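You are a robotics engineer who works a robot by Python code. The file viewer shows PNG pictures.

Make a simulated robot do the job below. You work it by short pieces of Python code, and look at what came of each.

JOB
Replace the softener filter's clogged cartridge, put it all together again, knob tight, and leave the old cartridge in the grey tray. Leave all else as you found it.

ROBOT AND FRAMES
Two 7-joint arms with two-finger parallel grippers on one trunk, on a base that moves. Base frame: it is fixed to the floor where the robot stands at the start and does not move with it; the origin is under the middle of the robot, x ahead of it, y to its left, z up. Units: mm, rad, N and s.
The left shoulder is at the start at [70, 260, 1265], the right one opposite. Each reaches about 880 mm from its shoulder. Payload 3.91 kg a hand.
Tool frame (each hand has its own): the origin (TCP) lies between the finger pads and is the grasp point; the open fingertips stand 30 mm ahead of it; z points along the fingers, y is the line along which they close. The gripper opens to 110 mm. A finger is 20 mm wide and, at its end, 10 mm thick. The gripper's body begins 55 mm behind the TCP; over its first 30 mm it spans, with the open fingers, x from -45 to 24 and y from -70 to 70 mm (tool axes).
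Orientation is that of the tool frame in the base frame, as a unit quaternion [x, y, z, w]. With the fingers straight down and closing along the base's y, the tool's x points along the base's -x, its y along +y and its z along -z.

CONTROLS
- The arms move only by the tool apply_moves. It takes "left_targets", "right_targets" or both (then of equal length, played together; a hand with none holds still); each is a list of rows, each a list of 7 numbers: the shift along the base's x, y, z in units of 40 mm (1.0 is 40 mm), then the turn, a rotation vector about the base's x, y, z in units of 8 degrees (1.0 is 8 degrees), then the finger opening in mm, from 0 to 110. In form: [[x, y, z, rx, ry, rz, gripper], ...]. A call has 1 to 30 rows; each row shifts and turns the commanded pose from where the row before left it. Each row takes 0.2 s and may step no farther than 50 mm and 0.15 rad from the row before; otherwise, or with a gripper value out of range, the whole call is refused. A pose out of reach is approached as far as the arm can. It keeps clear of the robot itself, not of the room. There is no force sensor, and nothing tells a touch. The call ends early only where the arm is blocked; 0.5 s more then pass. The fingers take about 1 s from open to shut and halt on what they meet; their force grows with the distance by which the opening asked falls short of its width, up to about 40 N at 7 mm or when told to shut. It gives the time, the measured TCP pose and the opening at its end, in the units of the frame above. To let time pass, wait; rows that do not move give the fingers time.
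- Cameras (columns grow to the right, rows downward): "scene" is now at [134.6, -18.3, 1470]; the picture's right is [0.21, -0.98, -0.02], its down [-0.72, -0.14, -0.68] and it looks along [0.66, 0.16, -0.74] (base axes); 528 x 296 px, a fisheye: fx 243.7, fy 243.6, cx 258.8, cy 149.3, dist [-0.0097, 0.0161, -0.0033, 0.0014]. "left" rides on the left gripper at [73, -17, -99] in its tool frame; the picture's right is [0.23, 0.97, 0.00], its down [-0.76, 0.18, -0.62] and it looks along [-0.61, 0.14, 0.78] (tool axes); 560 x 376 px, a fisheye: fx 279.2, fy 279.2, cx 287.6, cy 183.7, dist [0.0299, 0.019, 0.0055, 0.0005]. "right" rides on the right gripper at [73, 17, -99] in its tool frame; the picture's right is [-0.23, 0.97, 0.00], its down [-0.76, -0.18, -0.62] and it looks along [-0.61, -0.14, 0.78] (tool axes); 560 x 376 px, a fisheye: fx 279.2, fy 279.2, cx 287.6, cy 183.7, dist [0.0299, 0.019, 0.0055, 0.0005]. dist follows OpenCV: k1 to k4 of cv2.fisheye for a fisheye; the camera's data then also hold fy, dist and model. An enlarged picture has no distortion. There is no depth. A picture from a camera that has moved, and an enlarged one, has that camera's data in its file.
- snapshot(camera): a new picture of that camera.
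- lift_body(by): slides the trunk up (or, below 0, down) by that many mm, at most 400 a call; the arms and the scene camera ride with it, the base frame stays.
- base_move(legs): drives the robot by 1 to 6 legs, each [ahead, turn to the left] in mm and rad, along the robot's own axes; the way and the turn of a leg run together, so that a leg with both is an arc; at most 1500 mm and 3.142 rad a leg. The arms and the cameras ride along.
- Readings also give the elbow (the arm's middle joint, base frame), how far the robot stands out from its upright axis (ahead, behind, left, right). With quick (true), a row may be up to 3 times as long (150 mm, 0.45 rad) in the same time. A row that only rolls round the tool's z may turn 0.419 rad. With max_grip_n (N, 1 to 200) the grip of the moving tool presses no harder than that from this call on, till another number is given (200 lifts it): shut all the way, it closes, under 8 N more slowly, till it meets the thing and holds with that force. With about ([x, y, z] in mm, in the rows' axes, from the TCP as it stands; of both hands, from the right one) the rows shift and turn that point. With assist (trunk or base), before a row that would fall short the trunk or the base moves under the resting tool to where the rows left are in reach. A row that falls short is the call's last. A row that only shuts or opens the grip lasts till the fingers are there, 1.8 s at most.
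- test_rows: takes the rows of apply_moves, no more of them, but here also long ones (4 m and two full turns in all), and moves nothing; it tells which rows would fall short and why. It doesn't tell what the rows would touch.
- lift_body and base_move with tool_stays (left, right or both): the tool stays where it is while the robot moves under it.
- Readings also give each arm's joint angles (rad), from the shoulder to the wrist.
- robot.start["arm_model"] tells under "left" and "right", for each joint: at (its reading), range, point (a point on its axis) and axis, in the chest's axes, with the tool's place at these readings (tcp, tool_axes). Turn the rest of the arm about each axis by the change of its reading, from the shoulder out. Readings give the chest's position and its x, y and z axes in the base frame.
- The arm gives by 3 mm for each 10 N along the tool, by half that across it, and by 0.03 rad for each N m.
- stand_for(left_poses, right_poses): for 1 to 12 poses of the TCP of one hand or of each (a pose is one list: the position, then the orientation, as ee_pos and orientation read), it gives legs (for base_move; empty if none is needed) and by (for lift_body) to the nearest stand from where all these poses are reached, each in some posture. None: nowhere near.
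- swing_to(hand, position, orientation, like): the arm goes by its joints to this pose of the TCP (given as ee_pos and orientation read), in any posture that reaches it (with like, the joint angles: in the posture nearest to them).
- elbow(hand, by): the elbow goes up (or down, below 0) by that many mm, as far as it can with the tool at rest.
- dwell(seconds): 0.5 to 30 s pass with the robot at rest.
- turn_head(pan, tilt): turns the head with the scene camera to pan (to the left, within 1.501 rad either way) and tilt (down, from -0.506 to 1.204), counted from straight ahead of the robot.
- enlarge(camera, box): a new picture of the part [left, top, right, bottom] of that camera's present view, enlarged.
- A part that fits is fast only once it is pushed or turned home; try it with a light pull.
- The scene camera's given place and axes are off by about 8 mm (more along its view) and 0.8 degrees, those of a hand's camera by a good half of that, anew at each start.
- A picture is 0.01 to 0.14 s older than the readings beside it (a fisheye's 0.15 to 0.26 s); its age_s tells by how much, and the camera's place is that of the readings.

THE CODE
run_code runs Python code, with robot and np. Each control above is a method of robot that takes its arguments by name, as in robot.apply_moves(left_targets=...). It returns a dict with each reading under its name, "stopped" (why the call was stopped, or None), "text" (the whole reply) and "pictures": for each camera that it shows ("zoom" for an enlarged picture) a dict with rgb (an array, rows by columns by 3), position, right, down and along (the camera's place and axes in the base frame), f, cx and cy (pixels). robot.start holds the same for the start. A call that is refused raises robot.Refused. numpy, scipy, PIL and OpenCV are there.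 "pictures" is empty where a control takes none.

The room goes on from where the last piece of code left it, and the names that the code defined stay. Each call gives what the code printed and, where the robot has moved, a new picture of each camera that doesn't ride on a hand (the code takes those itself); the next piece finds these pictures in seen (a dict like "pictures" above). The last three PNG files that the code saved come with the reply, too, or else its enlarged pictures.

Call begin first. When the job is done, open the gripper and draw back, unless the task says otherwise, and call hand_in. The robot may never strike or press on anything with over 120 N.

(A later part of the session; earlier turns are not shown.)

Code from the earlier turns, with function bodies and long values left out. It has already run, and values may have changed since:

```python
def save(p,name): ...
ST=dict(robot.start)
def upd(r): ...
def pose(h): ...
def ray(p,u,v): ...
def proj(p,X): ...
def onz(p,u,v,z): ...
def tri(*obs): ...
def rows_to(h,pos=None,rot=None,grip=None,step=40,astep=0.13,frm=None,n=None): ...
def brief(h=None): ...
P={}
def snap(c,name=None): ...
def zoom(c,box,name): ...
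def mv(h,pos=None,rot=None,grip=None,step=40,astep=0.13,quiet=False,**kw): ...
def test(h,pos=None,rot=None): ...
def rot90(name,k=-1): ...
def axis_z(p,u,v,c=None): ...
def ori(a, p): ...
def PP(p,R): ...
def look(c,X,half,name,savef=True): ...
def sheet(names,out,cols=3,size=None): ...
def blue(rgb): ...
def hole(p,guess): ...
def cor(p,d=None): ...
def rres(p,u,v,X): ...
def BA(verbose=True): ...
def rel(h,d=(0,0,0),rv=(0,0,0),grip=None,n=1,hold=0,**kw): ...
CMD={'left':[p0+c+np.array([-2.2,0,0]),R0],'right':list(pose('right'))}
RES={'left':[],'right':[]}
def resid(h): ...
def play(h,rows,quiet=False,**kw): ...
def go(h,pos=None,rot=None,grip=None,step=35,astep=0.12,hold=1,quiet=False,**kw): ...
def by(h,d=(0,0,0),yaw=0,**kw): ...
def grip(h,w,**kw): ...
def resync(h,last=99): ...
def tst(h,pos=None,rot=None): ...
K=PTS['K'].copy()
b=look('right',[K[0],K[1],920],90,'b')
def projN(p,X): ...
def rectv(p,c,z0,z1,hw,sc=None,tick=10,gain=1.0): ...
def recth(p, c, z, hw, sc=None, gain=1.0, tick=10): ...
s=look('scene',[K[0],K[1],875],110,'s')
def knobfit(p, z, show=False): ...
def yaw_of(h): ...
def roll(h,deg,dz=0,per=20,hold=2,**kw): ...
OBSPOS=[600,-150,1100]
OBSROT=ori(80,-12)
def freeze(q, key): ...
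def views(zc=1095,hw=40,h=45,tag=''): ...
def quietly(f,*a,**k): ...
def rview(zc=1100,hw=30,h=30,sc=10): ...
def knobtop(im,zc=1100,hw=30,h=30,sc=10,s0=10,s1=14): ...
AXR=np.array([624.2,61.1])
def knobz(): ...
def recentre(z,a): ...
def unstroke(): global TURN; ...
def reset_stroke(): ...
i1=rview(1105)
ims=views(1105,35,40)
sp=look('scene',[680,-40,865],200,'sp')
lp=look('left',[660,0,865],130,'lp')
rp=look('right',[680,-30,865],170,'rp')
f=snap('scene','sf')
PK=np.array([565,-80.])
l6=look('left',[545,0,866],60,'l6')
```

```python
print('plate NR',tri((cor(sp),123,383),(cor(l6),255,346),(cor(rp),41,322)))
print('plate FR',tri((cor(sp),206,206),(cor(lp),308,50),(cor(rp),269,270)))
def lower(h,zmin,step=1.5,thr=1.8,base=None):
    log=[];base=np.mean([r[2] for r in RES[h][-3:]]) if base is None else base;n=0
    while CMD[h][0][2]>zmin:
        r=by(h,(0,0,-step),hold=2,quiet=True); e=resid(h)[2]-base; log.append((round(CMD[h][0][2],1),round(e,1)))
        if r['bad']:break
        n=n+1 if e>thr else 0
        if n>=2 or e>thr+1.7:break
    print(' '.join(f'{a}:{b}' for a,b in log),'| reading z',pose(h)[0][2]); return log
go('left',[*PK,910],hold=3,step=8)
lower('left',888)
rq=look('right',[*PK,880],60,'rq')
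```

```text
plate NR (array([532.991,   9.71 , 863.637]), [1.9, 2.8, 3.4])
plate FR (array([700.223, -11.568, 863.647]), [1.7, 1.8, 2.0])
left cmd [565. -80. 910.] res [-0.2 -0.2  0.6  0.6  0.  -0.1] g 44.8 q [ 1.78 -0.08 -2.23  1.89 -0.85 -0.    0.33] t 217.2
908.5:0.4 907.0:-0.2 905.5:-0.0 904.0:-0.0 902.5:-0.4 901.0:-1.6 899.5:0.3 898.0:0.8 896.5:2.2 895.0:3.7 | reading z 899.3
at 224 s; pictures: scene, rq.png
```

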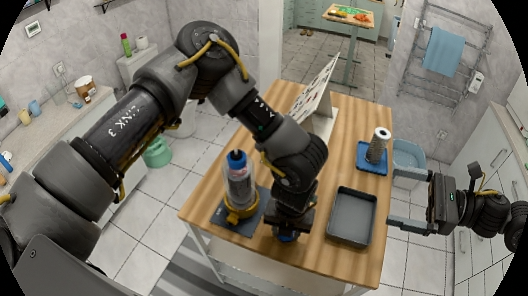

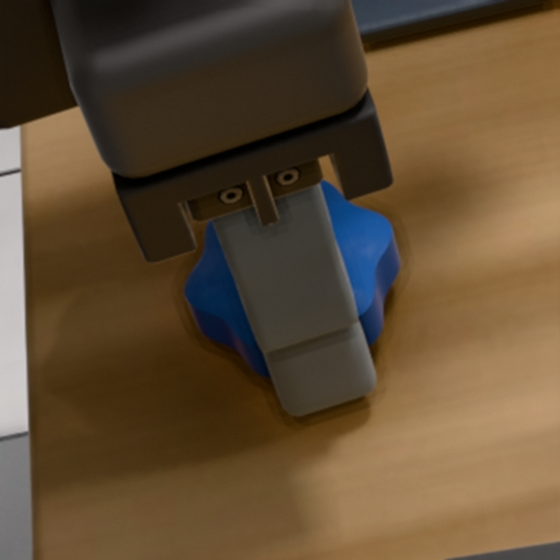

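```python
TZ=861
def handview(name,h='left',zt=25,half=35):
    p,R=pose(h); ref=robot.snapshot(camera=h)['pictures'][h]
    box={'left':[225,60,345,180],'right':[235,65,355,185]}[h]
    q=robot.enlarge(camera=h,box=box)['pictures']['zoom'];q['cam']=h;q['poses']={a:pose(a) for a in('left','right')};q['full']=ref;P[name]=q;return q
by('left',(0,0,2.0),hold=2)
handview('knob_held')
grip('left',70)
handview('knob_free')
by('left',(0,0,40),step=15,hold=3)
handview('knob_up')
sheet(['knob_held','knob_free','knob_up'],'sh',3)
go('left',[*PK,1190],ori(0,90))
RES['left']=[]
go('left',[*AXR,1190],ori(0,90),hold=2)
go('right',OBSPOS,OBSROT,hold=4);OKEY='o2'
for a_ in(-30,-60,-95): go('left',[*AXR,1160],ori(a_,90),hold=2)
resync('left')
```

```text
left cmd [565. -80. 897.] res [-0.8  1.8  0.9  0.3 -0.3  0.1] g 44.8 q [ 1.73 -0.07 -2.22  1.87 -0.87 -0.04  0.32] t 224.9
left cmd [565. -80. 897.] res [-0.6  2.7 -0.7  0.3 -0.2  0.2] g 69.7 q [ 1.73 -0.07 -2.22  1.87 -0.87 -0.04  0.32] t 225.9
left cmd [565. -80. 937.] res [-2.4  2.2  0.7  0.3 -0.2  0.2] g 69.7 q [ 1.81 -0.04 -2.16  1.93 -0.91  0.01  0.35] t 227.2
left cmd [ 565.  -80. 1190.] res [-1.4  2.3 -0.1  0.3 -0.2  0.2] g 69.7 q [ 2.3   0.12 -1.84  1.98 -1.08  0.58  0.36] t 229.4
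left cmd [ 624.2   61.1 1190. ] res [-1.  -0.4 -2.2  0.3 -0.2  0.1] g 69.7 q [ 2.33  0.4  -2.07  1.98 -1.11  0.56 -0.02] t 231.1
right cmd [ 600. -150. 1100.] res [ 0.8 -1.1  0.  -0.  -0.2 -0.2] g 110.0 q [ 1.1   0.8  -1.73  2.09  0.37  0.24 -2.08] t 233.2
left cmd [ 624.2   61.1 1160. ] res [-2.  -0.2 -2.4 -0.1 -0.2  0.1] g 69.7 q [ 2.31  0.39 -2.13  2.01 -1.03  0.5  -0.51] t 234.8
left cmd [ 624.2   61.1 1160. ] res [-0.1 -0.5 -2.1  0.  -0.4 -0. ] g 69.7 q [ 2.33  0.37 -2.18  2.01 -0.98  0.5  -1.02] t 236.5
left cmd [ 624.2   61.1 1160. ] res [-0.3  1.4 -1.7 -0.4 -0.2 -0.3] g 69.7 q [ 2.35  0.37 -2.22  2.02 -0.94  0.51 -1.63] t 238.2
resync left [-0.85  0.08 -2.1  -0.03 -0.27 -0.02] [0.74 0.77 0.25 0.27 0.08 0.15] 4
at 238 s; pictures: scene, sh.png
```

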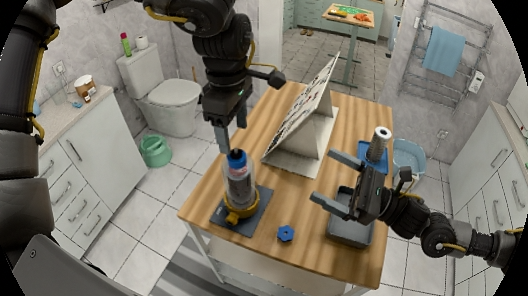

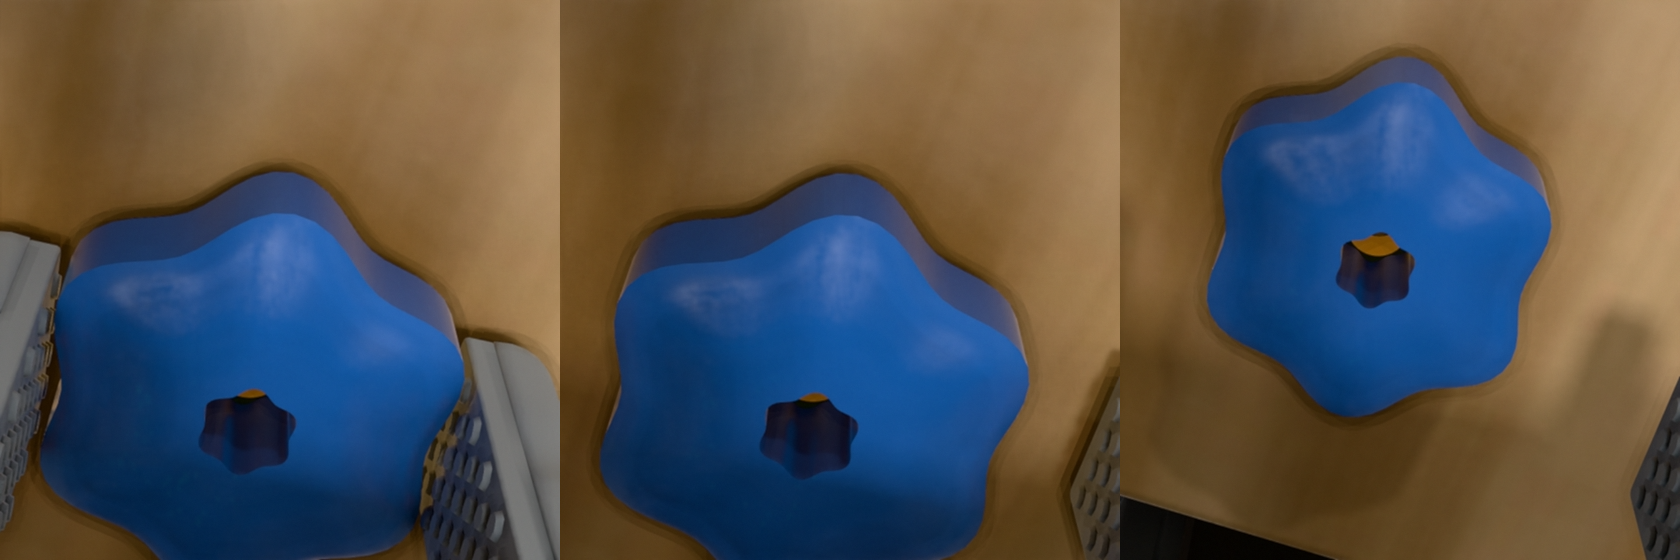

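```python
grip('left',48,quiet=True)
go('left',[*AXR,1130],ori(-96,90),hold=2,step=15)
go('left',[*AXR,1113],ori(-96,90),hold=4,step=8)
ims=views(1092,38,30)
handview('t3')
sheet(ims+['t3'],'sh',3)
```

```text
left cmd [ 624.2   61.1 1130. ] res [ 0.8  1.4  2.3 -0.3 -0.1  0.2] g 47.6 q [ 2.31  0.36 -2.25  2.03 -0.9   0.45 -1.64] t 241.0
left cmd [ 624.2   61.1 1113. ] res [-0.3  0.4  1.7 -0.3 -0.1  0.2] g 47.6 q [ 2.27  0.35 -2.25  2.04 -0.9   0.41 -1.63] t 242.5
right rectv sc 9.333 centre px 354.7 right dir [ 0.995 -0.099] elev 10.9
scene rectv sc 9.333 centre px 354.7 right dir [ 0.419 -0.908] elev 45.6
at 243 s; pictures: scene
```

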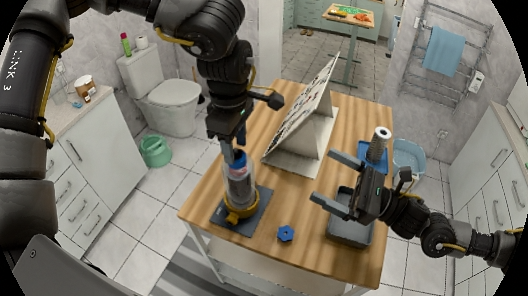

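View /workdir/runs/start0/sh.png

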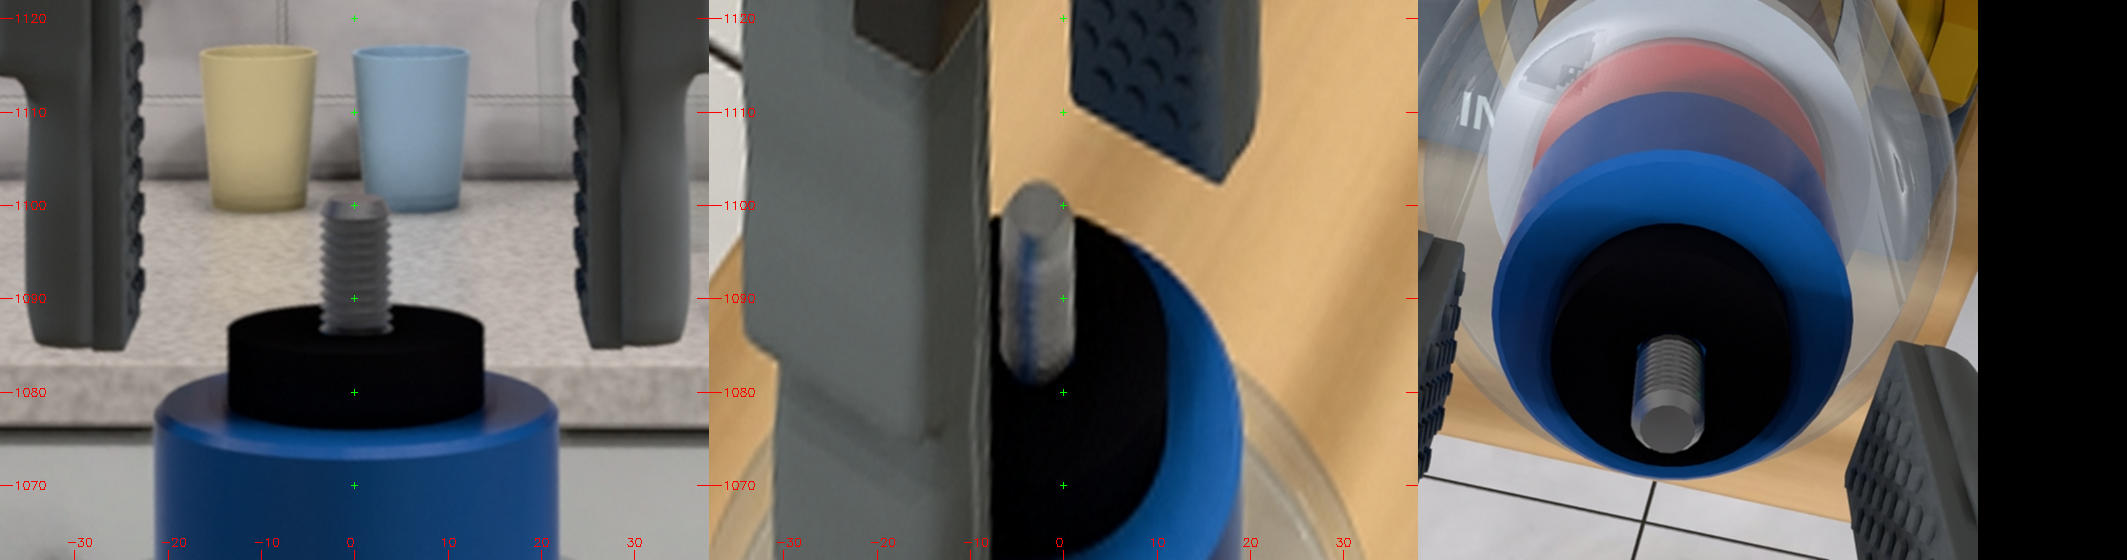

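```python
by('left',(-0.3,0,-6.2),hold=3,step=4)
i0=rview(1095,30,25)
grip('left',0,max_grip_n=25)
handview('sp_rod'); i1=rview(1095,30,25); ZSP=CMD['left'][0].copy()
by('left',(0,0,26),step=5,hold=3)
i2=rview(1100,30,25);handview('sp_held')
sheet([i0,i1,i2,'sp_rod','sp_held'],'sh',3)
```

```text
left cmd [ 623.9   61.1 1106.8] res [-0.2  0.9  2.3 -0.3 -0.1  0.2] g 47.6 q [ 2.26  0.35 -2.26  2.04 -0.89  0.39 -1.63] t 243.6
left cmd [ 623.9   61.1 1106.8] res [ 2.4  1.3  1.  -0.2  0.2 -0. ] g 27.0 q [ 2.25  0.35 -2.26  2.04 -0.89  0.39 -1.63] t 245.0
left cmd [ 623.9   61.1 1132.8] res [ 1.2  0.8  0.5 -0.2  0.1 -0. ] g 27.0 q [ 2.3   0.36 -2.23  2.03 -0.92  0.46 -1.64] t 246.9
at 247 s; pictures: scene, sh.png
```

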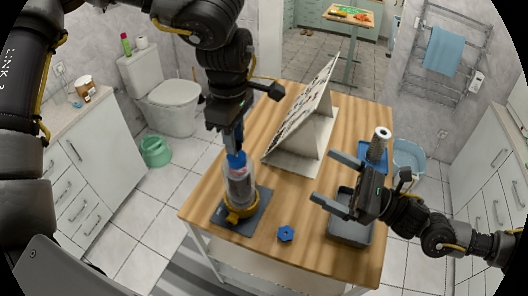

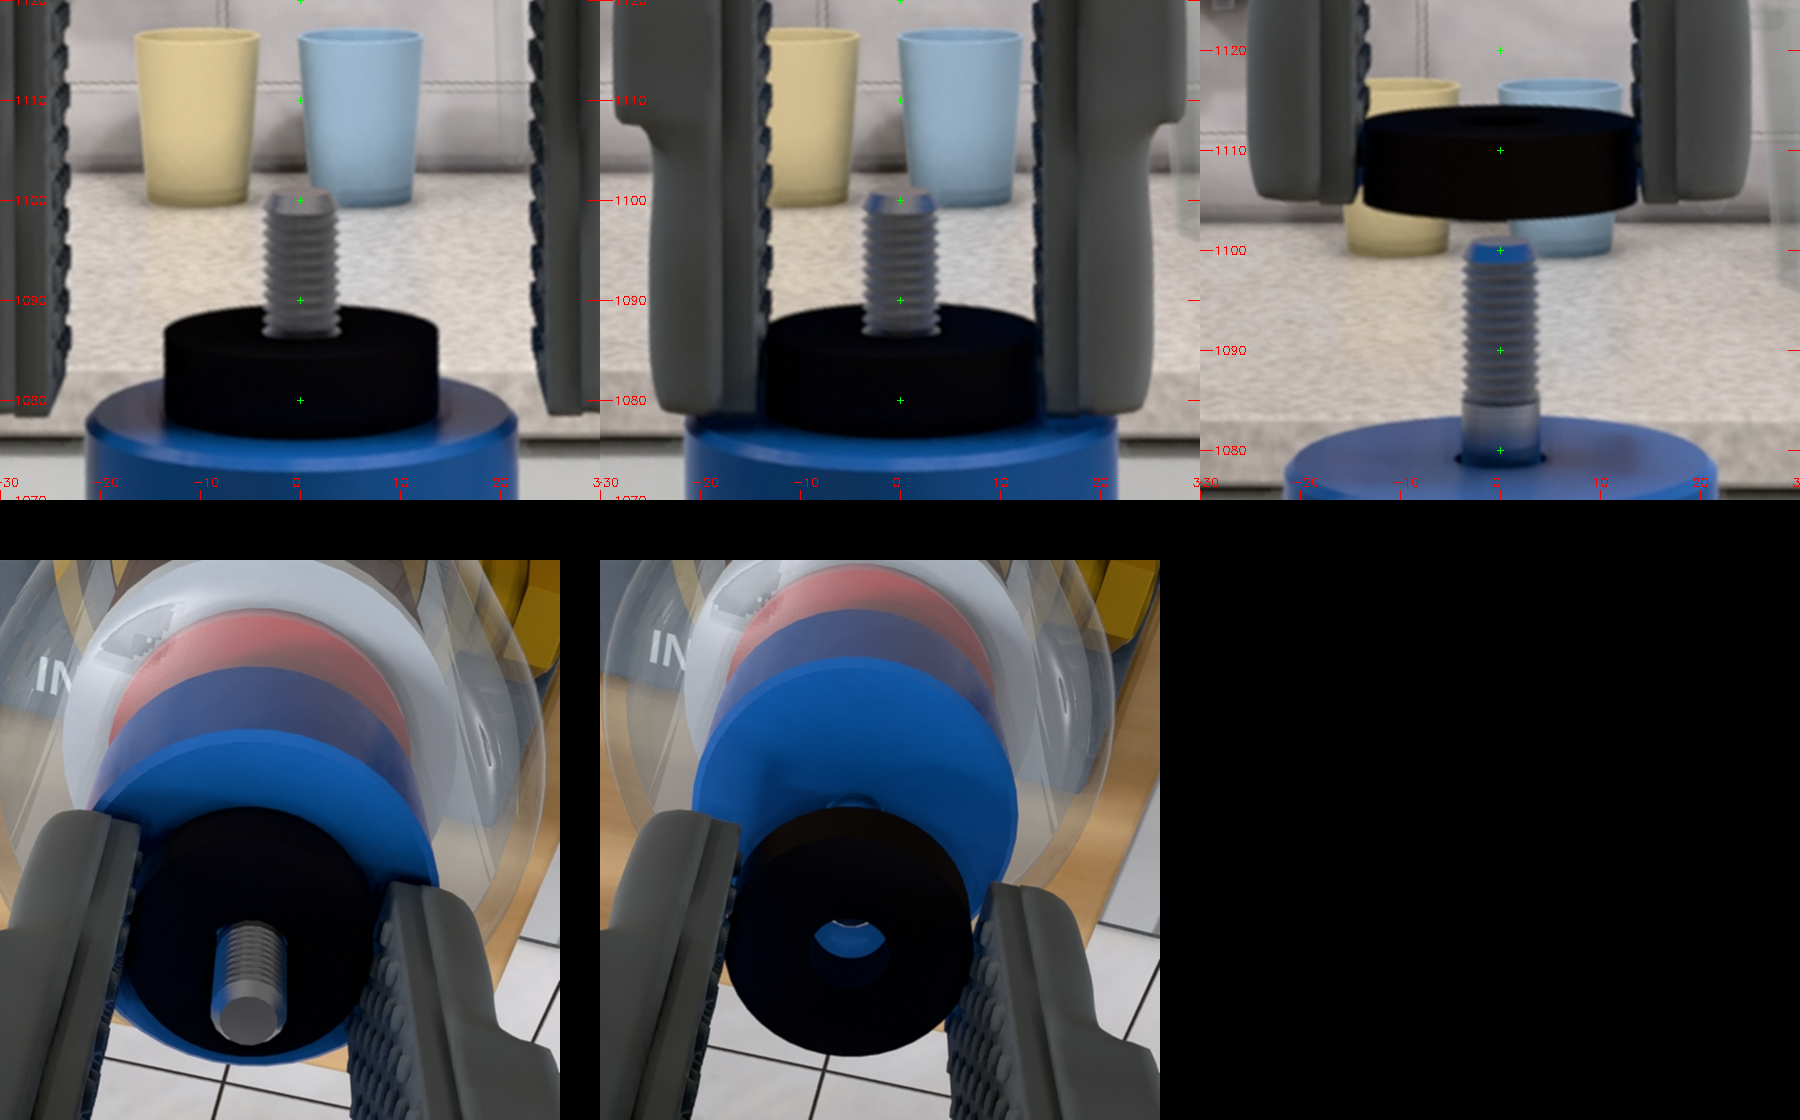

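```python
PS=np.array([635,-85.])
RBACK=([570,-290,1130],ori(80,10))
go('left',[*AXR,1190],ori(-45,90),quiet=True)
go('right',*RBACK,quiet=True)
go('left',[*PS,1190],ori(0,90))
go('left',[*PS,960],ori(0,90),hold=2)
go('left',[*PS,915],ori(0,90),hold=2,step=15)
go('left',[*PS,902],ori(0,90),hold=3,step=7)
lower('left',884,step=1.2,thr=1.5)
rq=look('right',[*PS,875],45,'rq')
```

```text
left cmd [ 635.  -85. 1190.] res [ 0.6 -1.3  1.4  0.  -0.3  0.2] g 27.0 q [ 2.25  0.06 -1.95  1.7  -1.12  0.62  0.1 ] t 252.7
left cmd [635. -85. 960.] res [-2.1  3.1  1.3 -0.  -0.3  0.2] g 27.0 q [ 1.83 -0.02 -2.13  1.71 -0.96  0.17  0.15] t 255.2
left cmd [635. -85. 915.] res [ 1.3  2.9  2.5 -0.  -0.3  0.2] g 27.0 q [ 1.74 -0.04 -2.2   1.64 -0.9   0.12  0.12] t 256.8
left cmd [635. -85. 902.] res [-0.6  0.4  1.4 -0.  -0.3  0.2] g 27.0 q [ 1.71 -0.06 -2.22  1.62 -0.89  0.11  0.11] t 257.9
900.8:-0.6 899.6:0.2 898.4:1.1 897.2:-0.0 896.0:-0.2 894.8:0.5 893.6:0.4 892.4:0.1 891.2:-0.3 890.0:-0.0 888.8:0.5 887.6:1.7 886.4:2.9 | reading z 891.0
at 267 s; pictures: scene, rq.png
```

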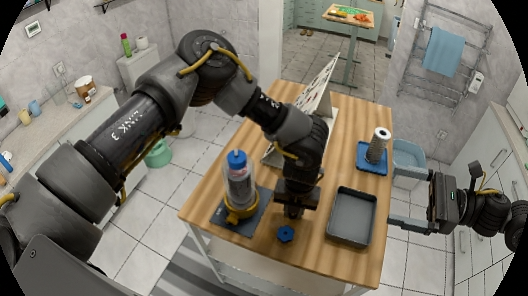

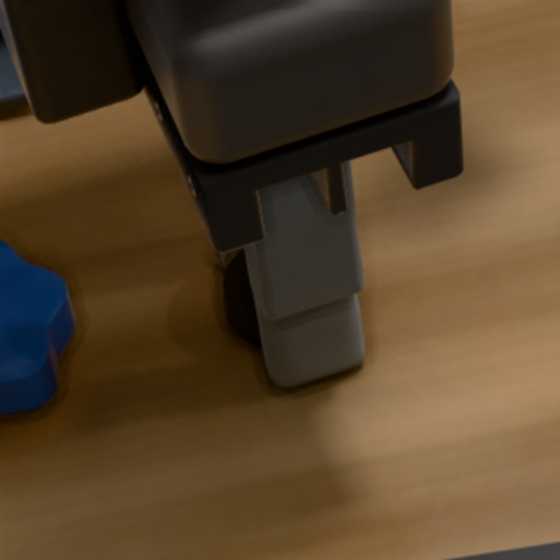

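```python
by('left',(0,0,2.0),hold=2)
handview('sp_held2')
grip('left',48)
handview('sp_free')
by('left',(0,0,40),step=15,hold=3)
handview('sp_up')
go('left',[*PS,1190],ori(0,90),quiet=True)
RES['left']=[]
go('left',[*AXR,1190],ori(0,90),hold=2,grip=66)
go('right',OBSPOS,OBSROT,hold=4);OKEY='o3'
for a_ in(-30,-60,-96): go('left',[*AXR,1150],ori(a_,90),hold=2)
go('left',[*AXR,1120],hold=2,step=15)
resync('left')
go('left',[*AXR,1094],hold=4,step=10)
ims=views(1075,42,35)
sheet(ims,'sh',2);sheet(['sp_held2','sp_free','sp_up'],'sh2',3)
```

```text
left cmd [635.  -85.  888.4] res [-0.1 -0.5  2.6 -0.  -0.3  0.2] g 27.0 q [ 1.69 -0.06 -2.22  1.6  -0.88  0.09  0.1 ] t 267.8
left cmd [635.  -85.  888.4] res [-0.5  0.6  1.2 -0.  -0.2  0.2] g 47.9 q [ 1.69 -0.06 -2.22  1.6  -0.88  0.09  0.1 ] t 268.8
left cmd [635.  -85.  928.4] res [-0.4 -0.5  1.3 -0.  -0.3  0.2] g 47.9 q [ 1.76 -0.04 -2.17  1.66 -0.93  0.13  0.13] t 270.1
left cmd [ 624.2   61.1 1190. ] res [-2.9  1.2  2.4 -0.  -0.2  0.2] g 65.9 q [ 2.3   0.42 -2.02  1.98 -1.16  0.55 -0.03] t 274.3
right cmd [ 600. -150. 1100.] res [-2.2 -2.1  1.3 -0.1 -0.4 -0.5] g 110.0 q [ 1.08  0.81 -1.7   2.09  0.35  0.24 -2.1 ] t 276.3
left cmd [ 624.2   61.1 1150. ] res [-0.6  0.4  1.  -0.3 -0.2 -0. ] g 65.9 q [ 2.25  0.4  -2.09  2.02 -1.07  0.46 -0.52] t 278.0
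left cmd [ 624.2   61.1 1150. ] res [-0.2 -0.7  0.7 -0.2 -0.3  0.3] g 65.9 q [ 2.27  0.39 -2.13  2.02 -1.03  0.47 -1.03] t 280.0
left cmd [ 624.2   61.1 1150. ] res [-0.6 -0.3  0.4  0.  -0.  -0. ] g 65.9 q [ 2.3   0.37 -2.18  2.02 -0.98  0.48 -1.65] t 281.8
left cmd [ 624.2   61.1 1120. ] res [-1.7 -0.3  0.2  0.  -0.   0.1] g 65.9 q [ 2.24  0.37 -2.19  2.04 -0.96  0.4  -1.63] t 282.8
resync left [-1.2   0.06  0.94 -0.09 -0.14  0.11] [0.99 0.67 0.78 0.12 0.12 0.11] 5
left cmd [ 624.2   61.1 1094. ] res [ 1.1 -1.2  0.2  0.1  0.1 -0. ] g 65.9 q [ 2.19  0.35 -2.22  2.04 -0.93  0.34 -1.63] t 284.3
right rectv sc 8.0 centre px 336.0 right dir [ 0.995 -0.104] elev 13.8
scene rectv sc 8.0 centre px 336.0 right dir [ 0.419 -0.908] elev 46.8
at 284 s; pictures: scene, sh.png, sh2.png
```

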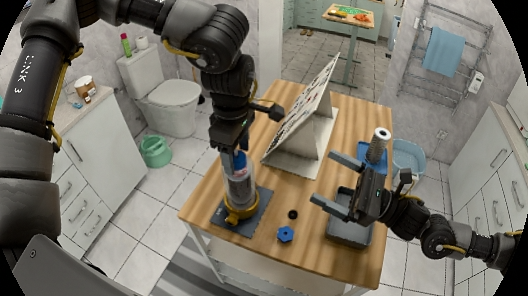

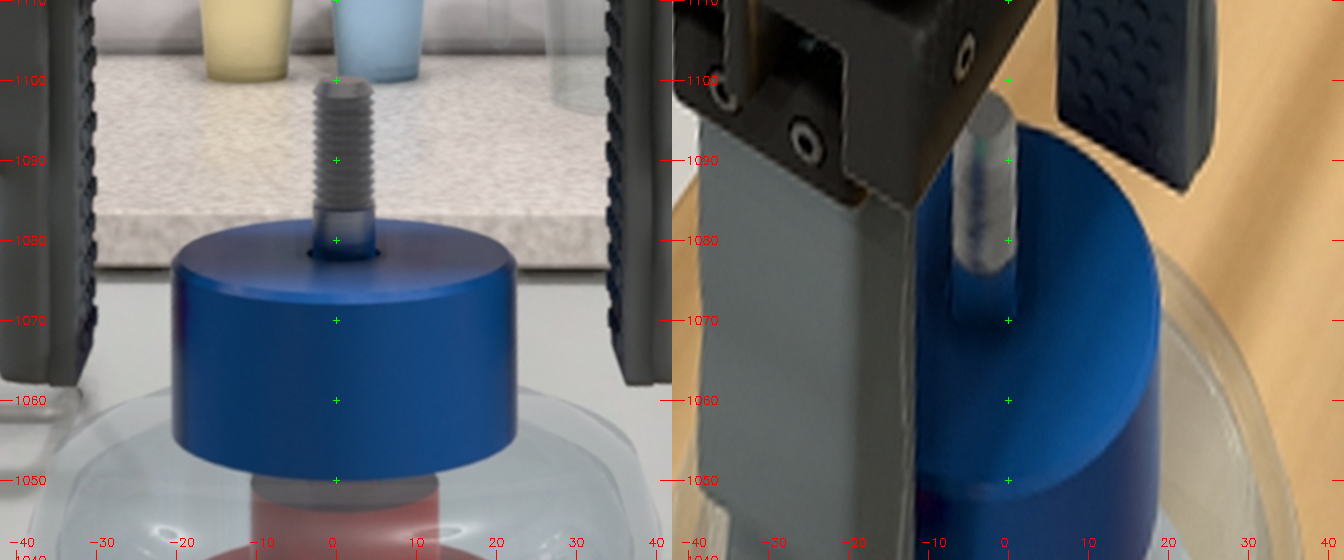

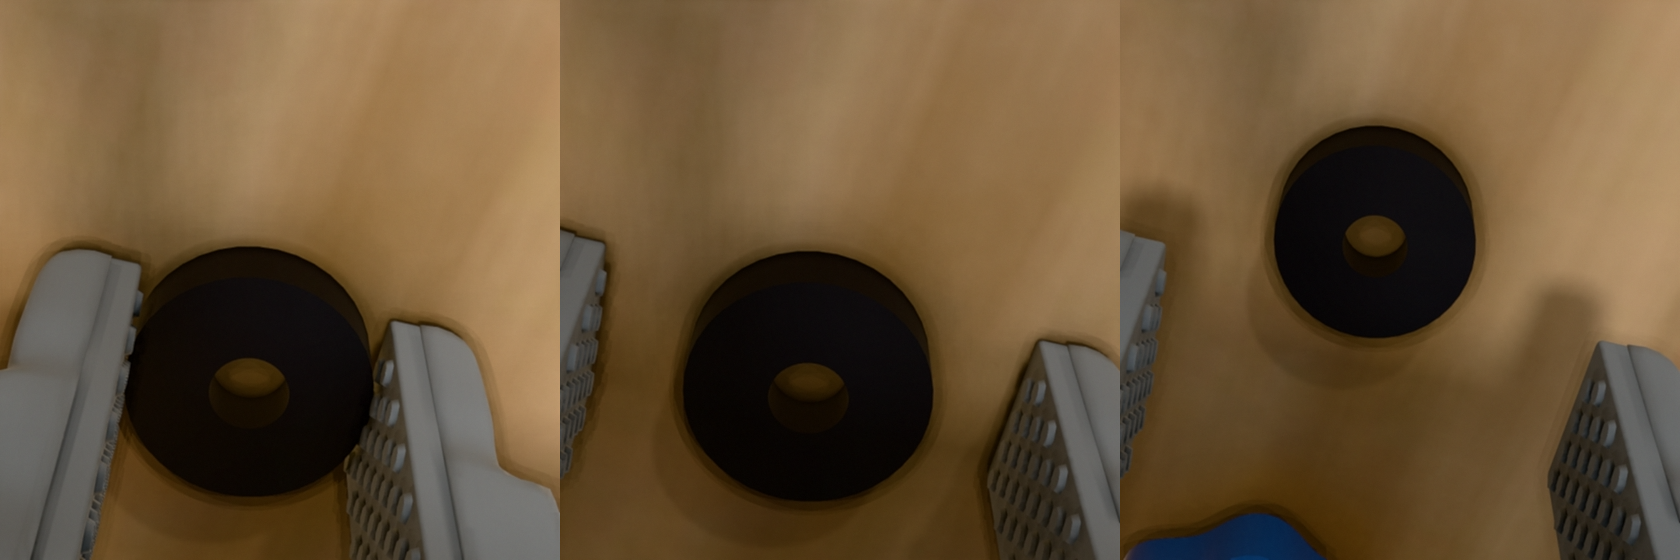

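```python
by('left',(-0.9,0,-5),hold=3,step=4)
grip('left',0,max_grip_n=200)
handview('bowl_rod'); ZB=CMD['left'][0].copy()
bs0=look('scene',[K[0],K[1],900],70,'bs0',False)
by('left',(0,0,6),step=2,hold=3)
by('left',(0,0,24),step=5,hold=3)
handview('bowl_held')
bs1=look('scene',[K[0],K[1],900],70,'bs1',False)
q=look('right',[K[0],K[1],1060],70,'t',False)
sheet(['bs0','bs1','t','bowl_rod','bowl_held'],'sh',3)
```

```text
left cmd [ 623.3   61.1 1089. ] res [ 2.   0.7  0.4  0.1  0.1 -0. ] g 65.9 q [ 2.18  0.35 -2.23  2.03 -0.92  0.33 -1.64] t 285.4
left cmd [ 623.3   61.1 1089. ] res [ 1.9 -0.4  0.9 -0.1 -0.   0.1] g 43.4 q [ 2.18  0.35 -2.23  2.04 -0.92  0.33 -1.63] t 286.6
left cmd [ 623.3   61.1 1095. ] res [ 0.8  1.  -0.2 -0.1 -0.   0.1] g 43.4 q [ 2.19  0.36 -2.22  2.04 -0.93  0.34 -1.63] t 287.9
left cmd [ 623.3   61.1 1119. ] res [ 1.3  0.9  0.  -0.1 -0.   0.1] g 43.4 q [ 2.24  0.37 -2.2   2.03 -0.95  0.4  -1.64] t 289.6
at 290 s; pictures: scene, sh.png
```

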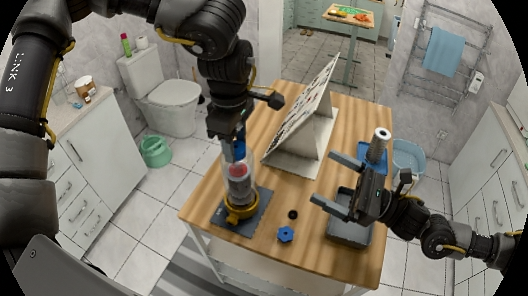

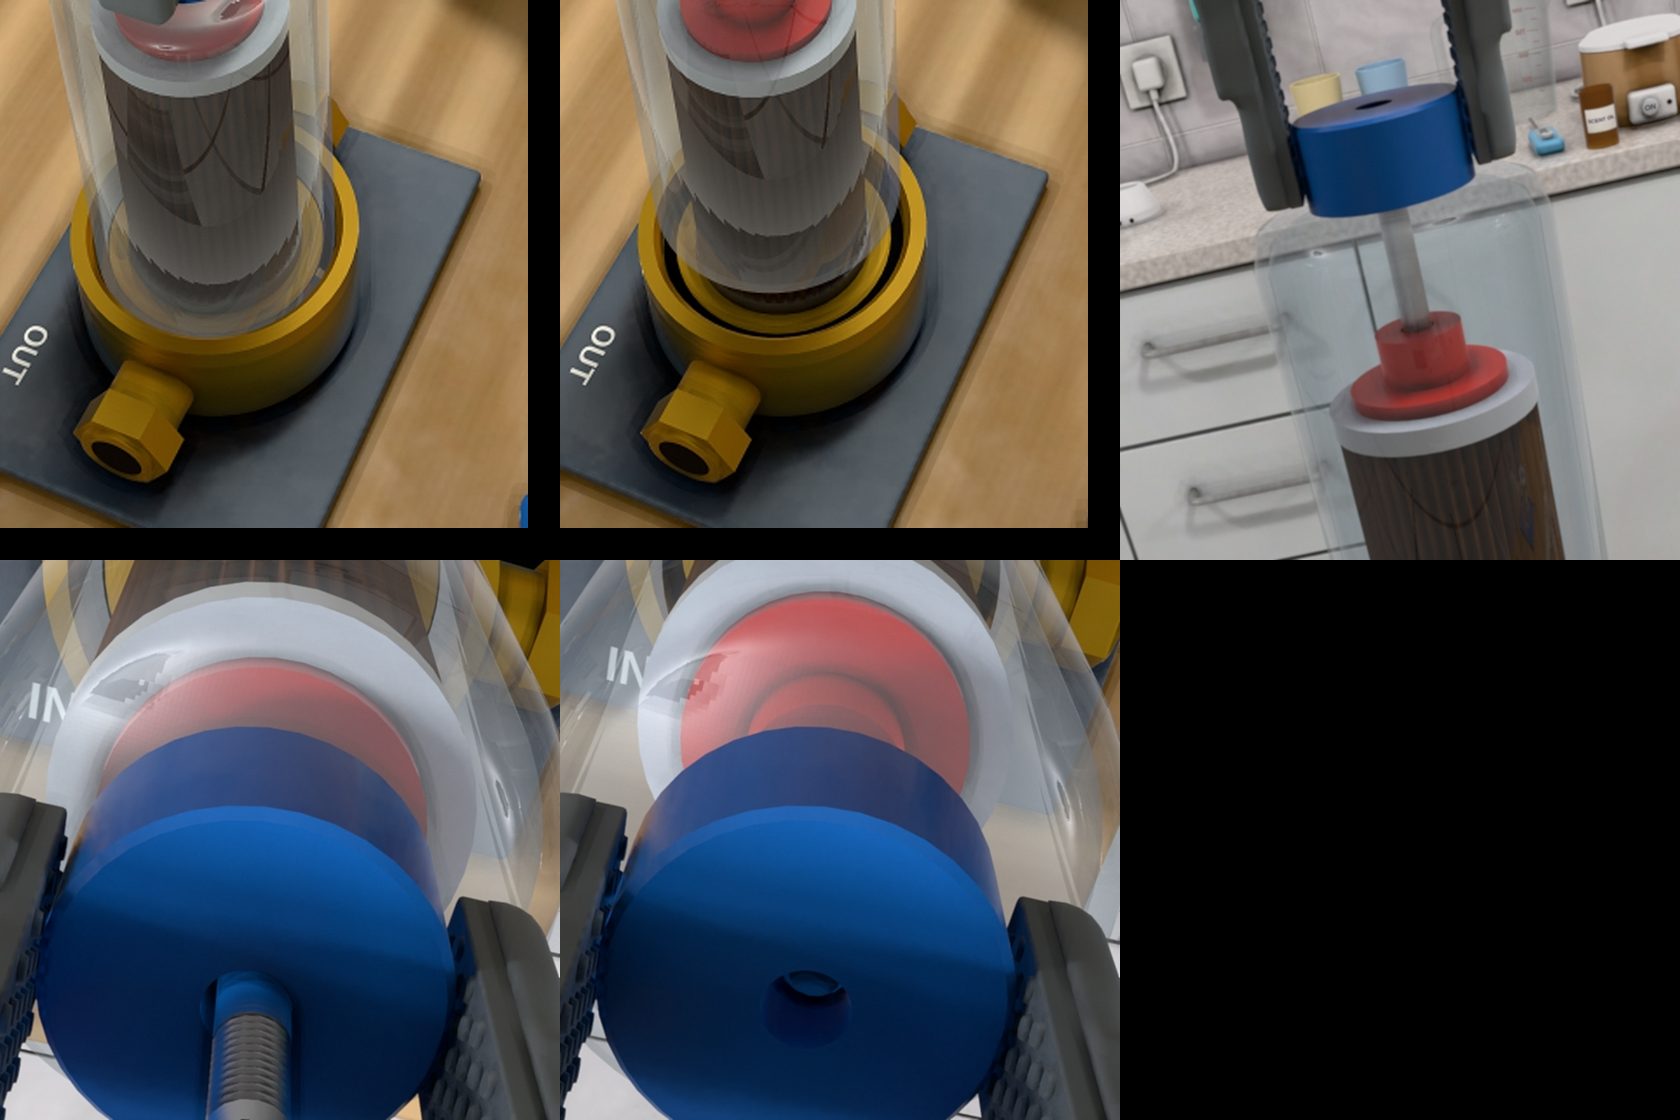

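```python
r=tst('left',[ZB[0],ZB[1],1315])
go('left',[ZB[0],ZB[1],1200],step=12,hold=2)
i0=rview(1030,50,45,6)
go('left',[ZB[0],ZB[1],1305],step=12,hold=4)
ims=views(1110,50,45)
sheet([i0]+ims,'sh',3)
```

```text
every row is in reach
left cmd [ 623.3   61.1 1200. ] res [-0.7  0.1 -0.8 -0.1 -0.   0.1] g 43.4 q [ 2.4   0.38 -2.16  1.98 -1.01  0.6  -1.69] t 291.5
left cmd [ 623.3   61.1 1305. ] res [ 0.8 -0.1  1.7 -0.1 -0.   0.1] g 43.4 q [ 2.59  0.33 -2.18  1.79 -1.12  0.88 -1.86] t 294.2
right rectv sc 6.222 centre px 311.1 right dir [ 0.995 -0.104] elev 7.9
scene rectv sc 6.222 centre px 311.1 right dir [ 0.419 -0.908] elev 44.2
at 294 s; pictures: scene, sh.png
```

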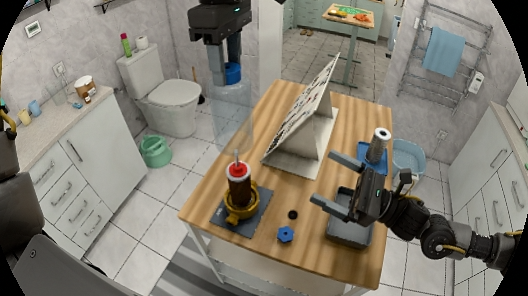

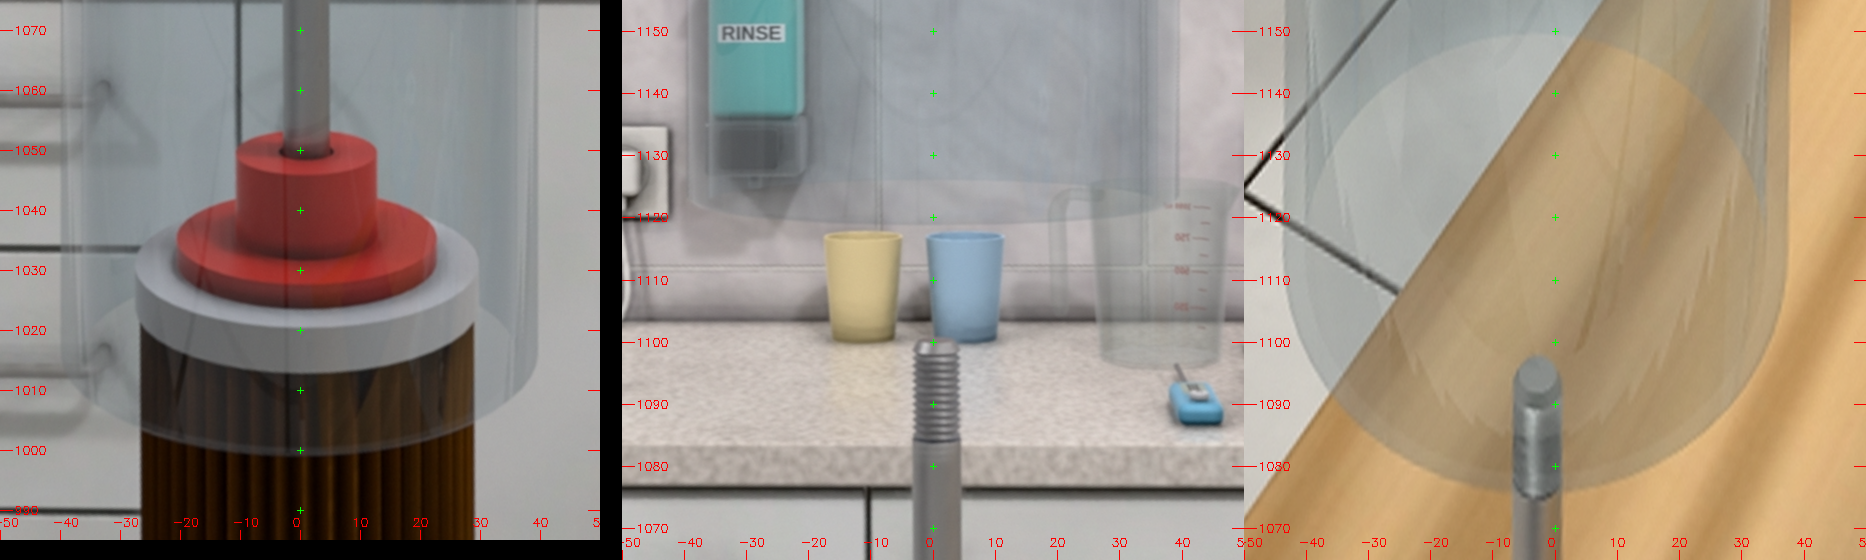

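```python
PB=np.array([768,136.])
go('left',[640,180,1305],step=20)
go('left',[640,180,1140],step=25)
tst('left',[*PB,1130])
go('left',[*PB,1130],step=20)
go('left',[*PB,1065],step=15,hold=3)
q=look('left',[*PB,870],110,'t',False); s_=look('scene',[*PB,900],130,'t2',False)
sheet([recth(q,PB,861,100,3,tick=20),'t2'],'sh',2); save(q['full'],'f.png')
```

```text
left cmd [ 640.  180. 1305.] res [ 2.   1.3  2.4 -0.1 -0.   0.1] g 43.4 q [ 2.63  0.49 -2.36  1.74 -1.25  0.86 -2.22] t 296.6
left cmd [ 640.  180. 1140.] res [ 1.1 -2.7  0.4 -0.1 -0.   0.1] g 43.4 q [ 2.28  0.64 -2.24  1.98 -1.13  0.43 -1.98] t 298.9
every row is in reach
left cmd [ 768.  136. 1130.] res [ 1.1 -1.8  3.4 -0.1 -0.   0.1] g 43.4 q [ 2.1   0.33 -2.26  1.36 -1.15  0.6  -2.25] t 301.6
left cmd [ 768.  136. 1065.] res [ 0.4  0.9  0.1 -0.1 -0.   0.1] g 43.4 q [ 1.98  0.35 -2.26  1.39 -1.08  0.48 -2.21] t 303.3
left recth sc 3 centre px 300
at 303 s; pictures: scene, sh.png, f.png
```

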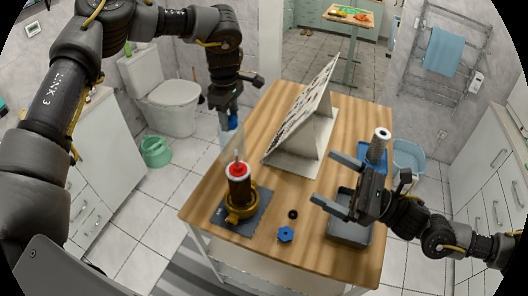

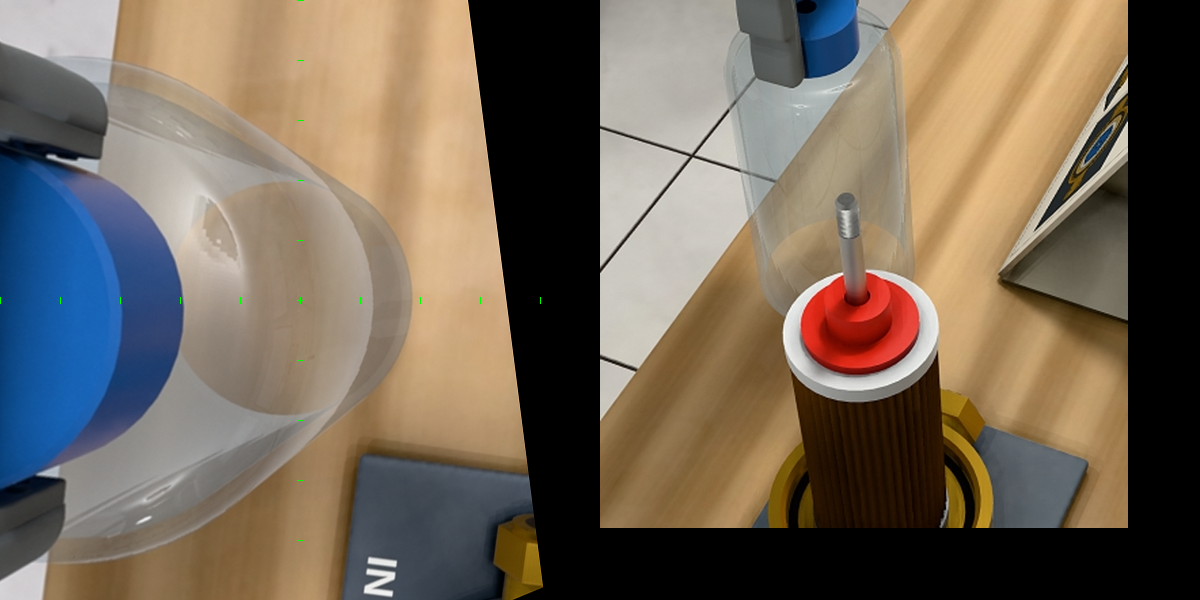

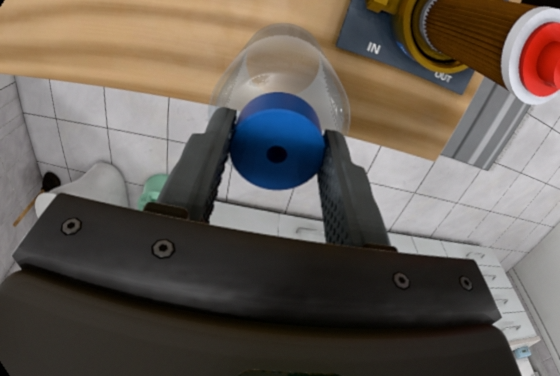

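```python
PB=np.array([774,130.])
go('left',[*PB,1060],step=8,hold=3)
go('left',[*PB,1052],step=8,hold=3)
lg=lower('left',1034,step=1.2,thr=1.5)
handview('bowl_held2')
```

```text
left cmd [ 774.  130. 1060.] res [ 1.9  0.4  0.3 -0.1 -0.   0.1] g 43.4 q [ 1.93  0.35 -2.2   1.33 -1.13  0.46 -2.25] t 304.4
left cmd [ 774.  130. 1052.] res [ 0.8  0.3  1.2 -0.1 -0.   0.1] g 43.4 q [ 1.92  0.35 -2.2   1.34 -1.12  0.44 -2.25] t 305.3
1050.8:-1.3 1049.6:-1.7 1048.4:0.4 1047.2:-1.2 1046.0:0.6 1044.8:0.4 1043.6:0.9 1042.4:0.7 1041.2:1.3 1040.0:2.4 1038.8:3.6 | reading z 1042.9
at 314 s; pictures: scene, 530_zoom.png
```

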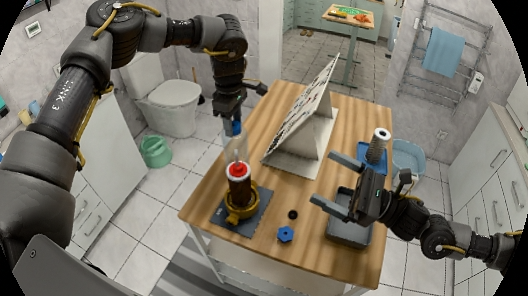

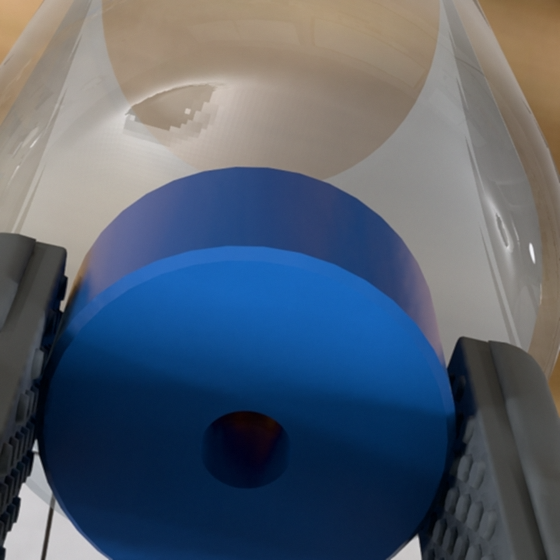

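```python
by('left',(0,0,2.0),hold=2)
grip('left',66)
handview('bowl_free')
by('left',(0,0,45),step=15,hold=3)
handview('bowl_up')
go('left',[*PB,1170],quiet=True)
RES['left']=[]
go('left',[*AXR,1170],hold=2,grip=44)
for z in(1150,1130,1110,1095): go('left',[*AXR,z],ori(-96,90),hold=2,step=12)
resync('left',4)
go('left',[*AXR,1074],hold=4,step=10)
ims=views(1055,42,35)
sheet(ims,'sh',2);sheet(['bowl_free','bowl_up'],'sh2',3)
```

```text
left cmd [ 774.   130.  1040.8] res [ 0.5 -0.1  2.1  0.1 -0.   0.1] g 43.4 q [ 1.9   0.34 -2.2   1.33 -1.11  0.43 -2.25] t 314.7
left cmd [ 774.   130.  1040.8] res [ 1.1 -0.2  0.5  0.1 -0.   0.1] g 66.2 q [ 1.9   0.34 -2.2   1.33 -1.11  0.43 -2.24] t 315.5
left cmd [ 774.   130.  1085.8] res [-0.6 -1.4 -1.   0.1 -0.   0.1] g 66.2 q [ 1.97  0.34 -2.19  1.34 -1.17  0.49 -2.26] t 316.8
left cmd [ 624.2   61.1 1170. ] res [-1.5  2.1 -0.1  0.1 -0.   0.1] g 44.5 q [ 2.22  0.44 -1.94  1.99 -1.23  0.5  -1.71] t 320.2
left cmd [ 624.2   61.1 1150. ] res [-1.9  1.6  0.1 -0.  -0.2  0.1] g 44.5 q [ 2.17  0.44 -1.95  2.   -1.22  0.45 -1.69] t 321.1
left cmd [ 624.2   61.1 1130. ] res [ 0.6 -0.1 -0.8 -0.2 -0.2  0.1] g 44.5 q [ 2.13  0.44 -1.96  2.01 -1.2   0.4  -1.68] t 322.1
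left cmd [ 624.2   61.1 1110. ] res [ 1.1  0.3 -0.1 -0.2 -0.2  0.1] g 44.5 q [ 2.1   0.43 -1.99  2.02 -1.17  0.35 -1.67] t 323.0
left cmd [ 624.2   61.1 1095. ] res [ 2.1  0.3  0.4 -0.2 -0.2  0.2] g 44.5 q [ 2.07  0.42 -2.    2.02 -1.16  0.32 -1.67] t 323.9
resync left [ 0.47  0.53 -0.1  -0.13 -0.16  0.13] [1.47 0.64 0.44 0.07 0.   0.07] 4
left cmd [ 624.2   61.1 1074. ] res [ 0.2 -0.9  1.  -0.1  0.1  0.1] g 44.5 q [ 2.03  0.42 -2.01  2.02 -1.15  0.27 -1.66] t 325.4
right rectv sc 8.0 centre px 336.0 right dir [ 0.995 -0.104] elev 17.0
scene rectv sc 8.0 centre px 336.0 right dir [ 0.419 -0.908] elev 48.2
at 325 s; pictures: scene, sh.png, sh2.png
```

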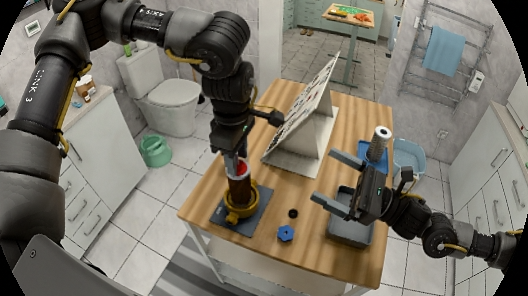

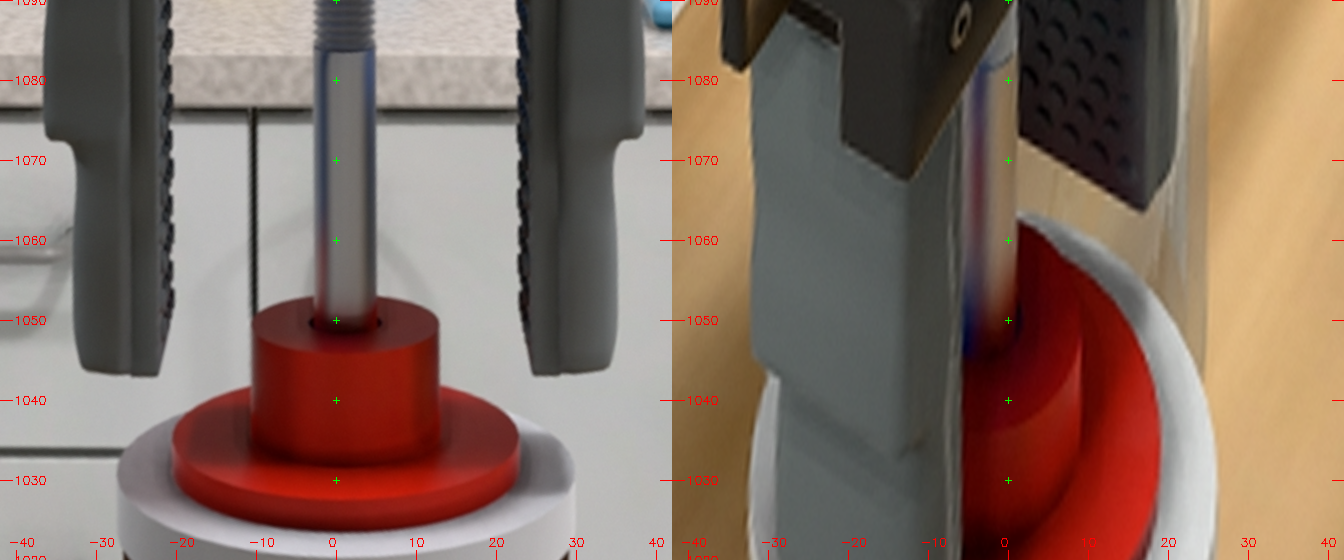

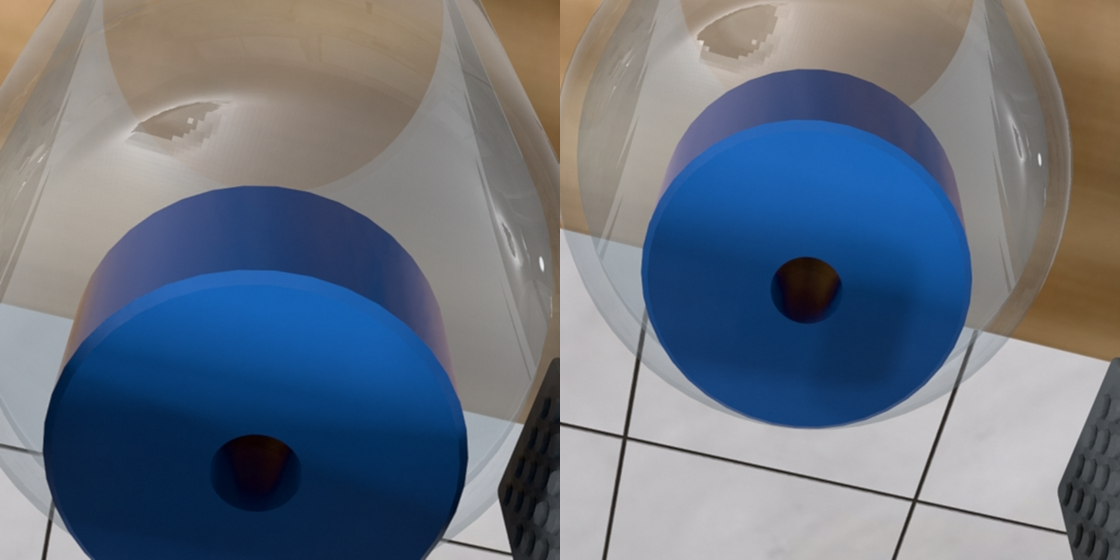

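```python
by('left',(0,0,-8),hold=3,step=4)
grip('left',0,max_grip_n=30)
handview('plug_rod'); ZP=CMD['left'][0].copy(); i0=rview(1050,35,35,8)
by('left',(0,0,20),step=4,hold=3)
i1=rview(1050,35,35,8)
by('left',(0,0,63),step=7,hold=3)
i2=rview(1115,35,35,8);handview('plug_held')
sheet([i0,i1,i2,'plug_rod','plug_held'],'sh',3)
```

```text
left cmd [ 624.2   61.1 1066. ] res [ 0.4 -0.   2.  -0.1  0.1  0.1] g 44.5 q [ 2.01  0.42 -2.01  2.02 -1.14  0.25 -1.66] t 326.5
left cmd [ 624.2   61.1 1066. ] res [ 0.2 -0.5  2.2  0.   0.1  0.3] g 22.9 q [ 2.01  0.42 -2.01  2.02 -1.14  0.25 -1.66] t 327.9
left cmd [ 624.2   61.1 1086. ] res [ 0.  -0.2  0.9 -0.   0.   0.1] g 22.9 q [ 2.05  0.42 -2.    2.02 -1.16  0.3  -1.66] t 329.6
left cmd [ 624.2   61.1 1149. ] res [ 0.3 -0.7  2.   0.   0.1  0.3] g 22.9 q [ 2.18  0.43 -1.96  2.   -1.21  0.45 -1.69] t 332.1
at 332 s; pictures: scene, sh.png
```

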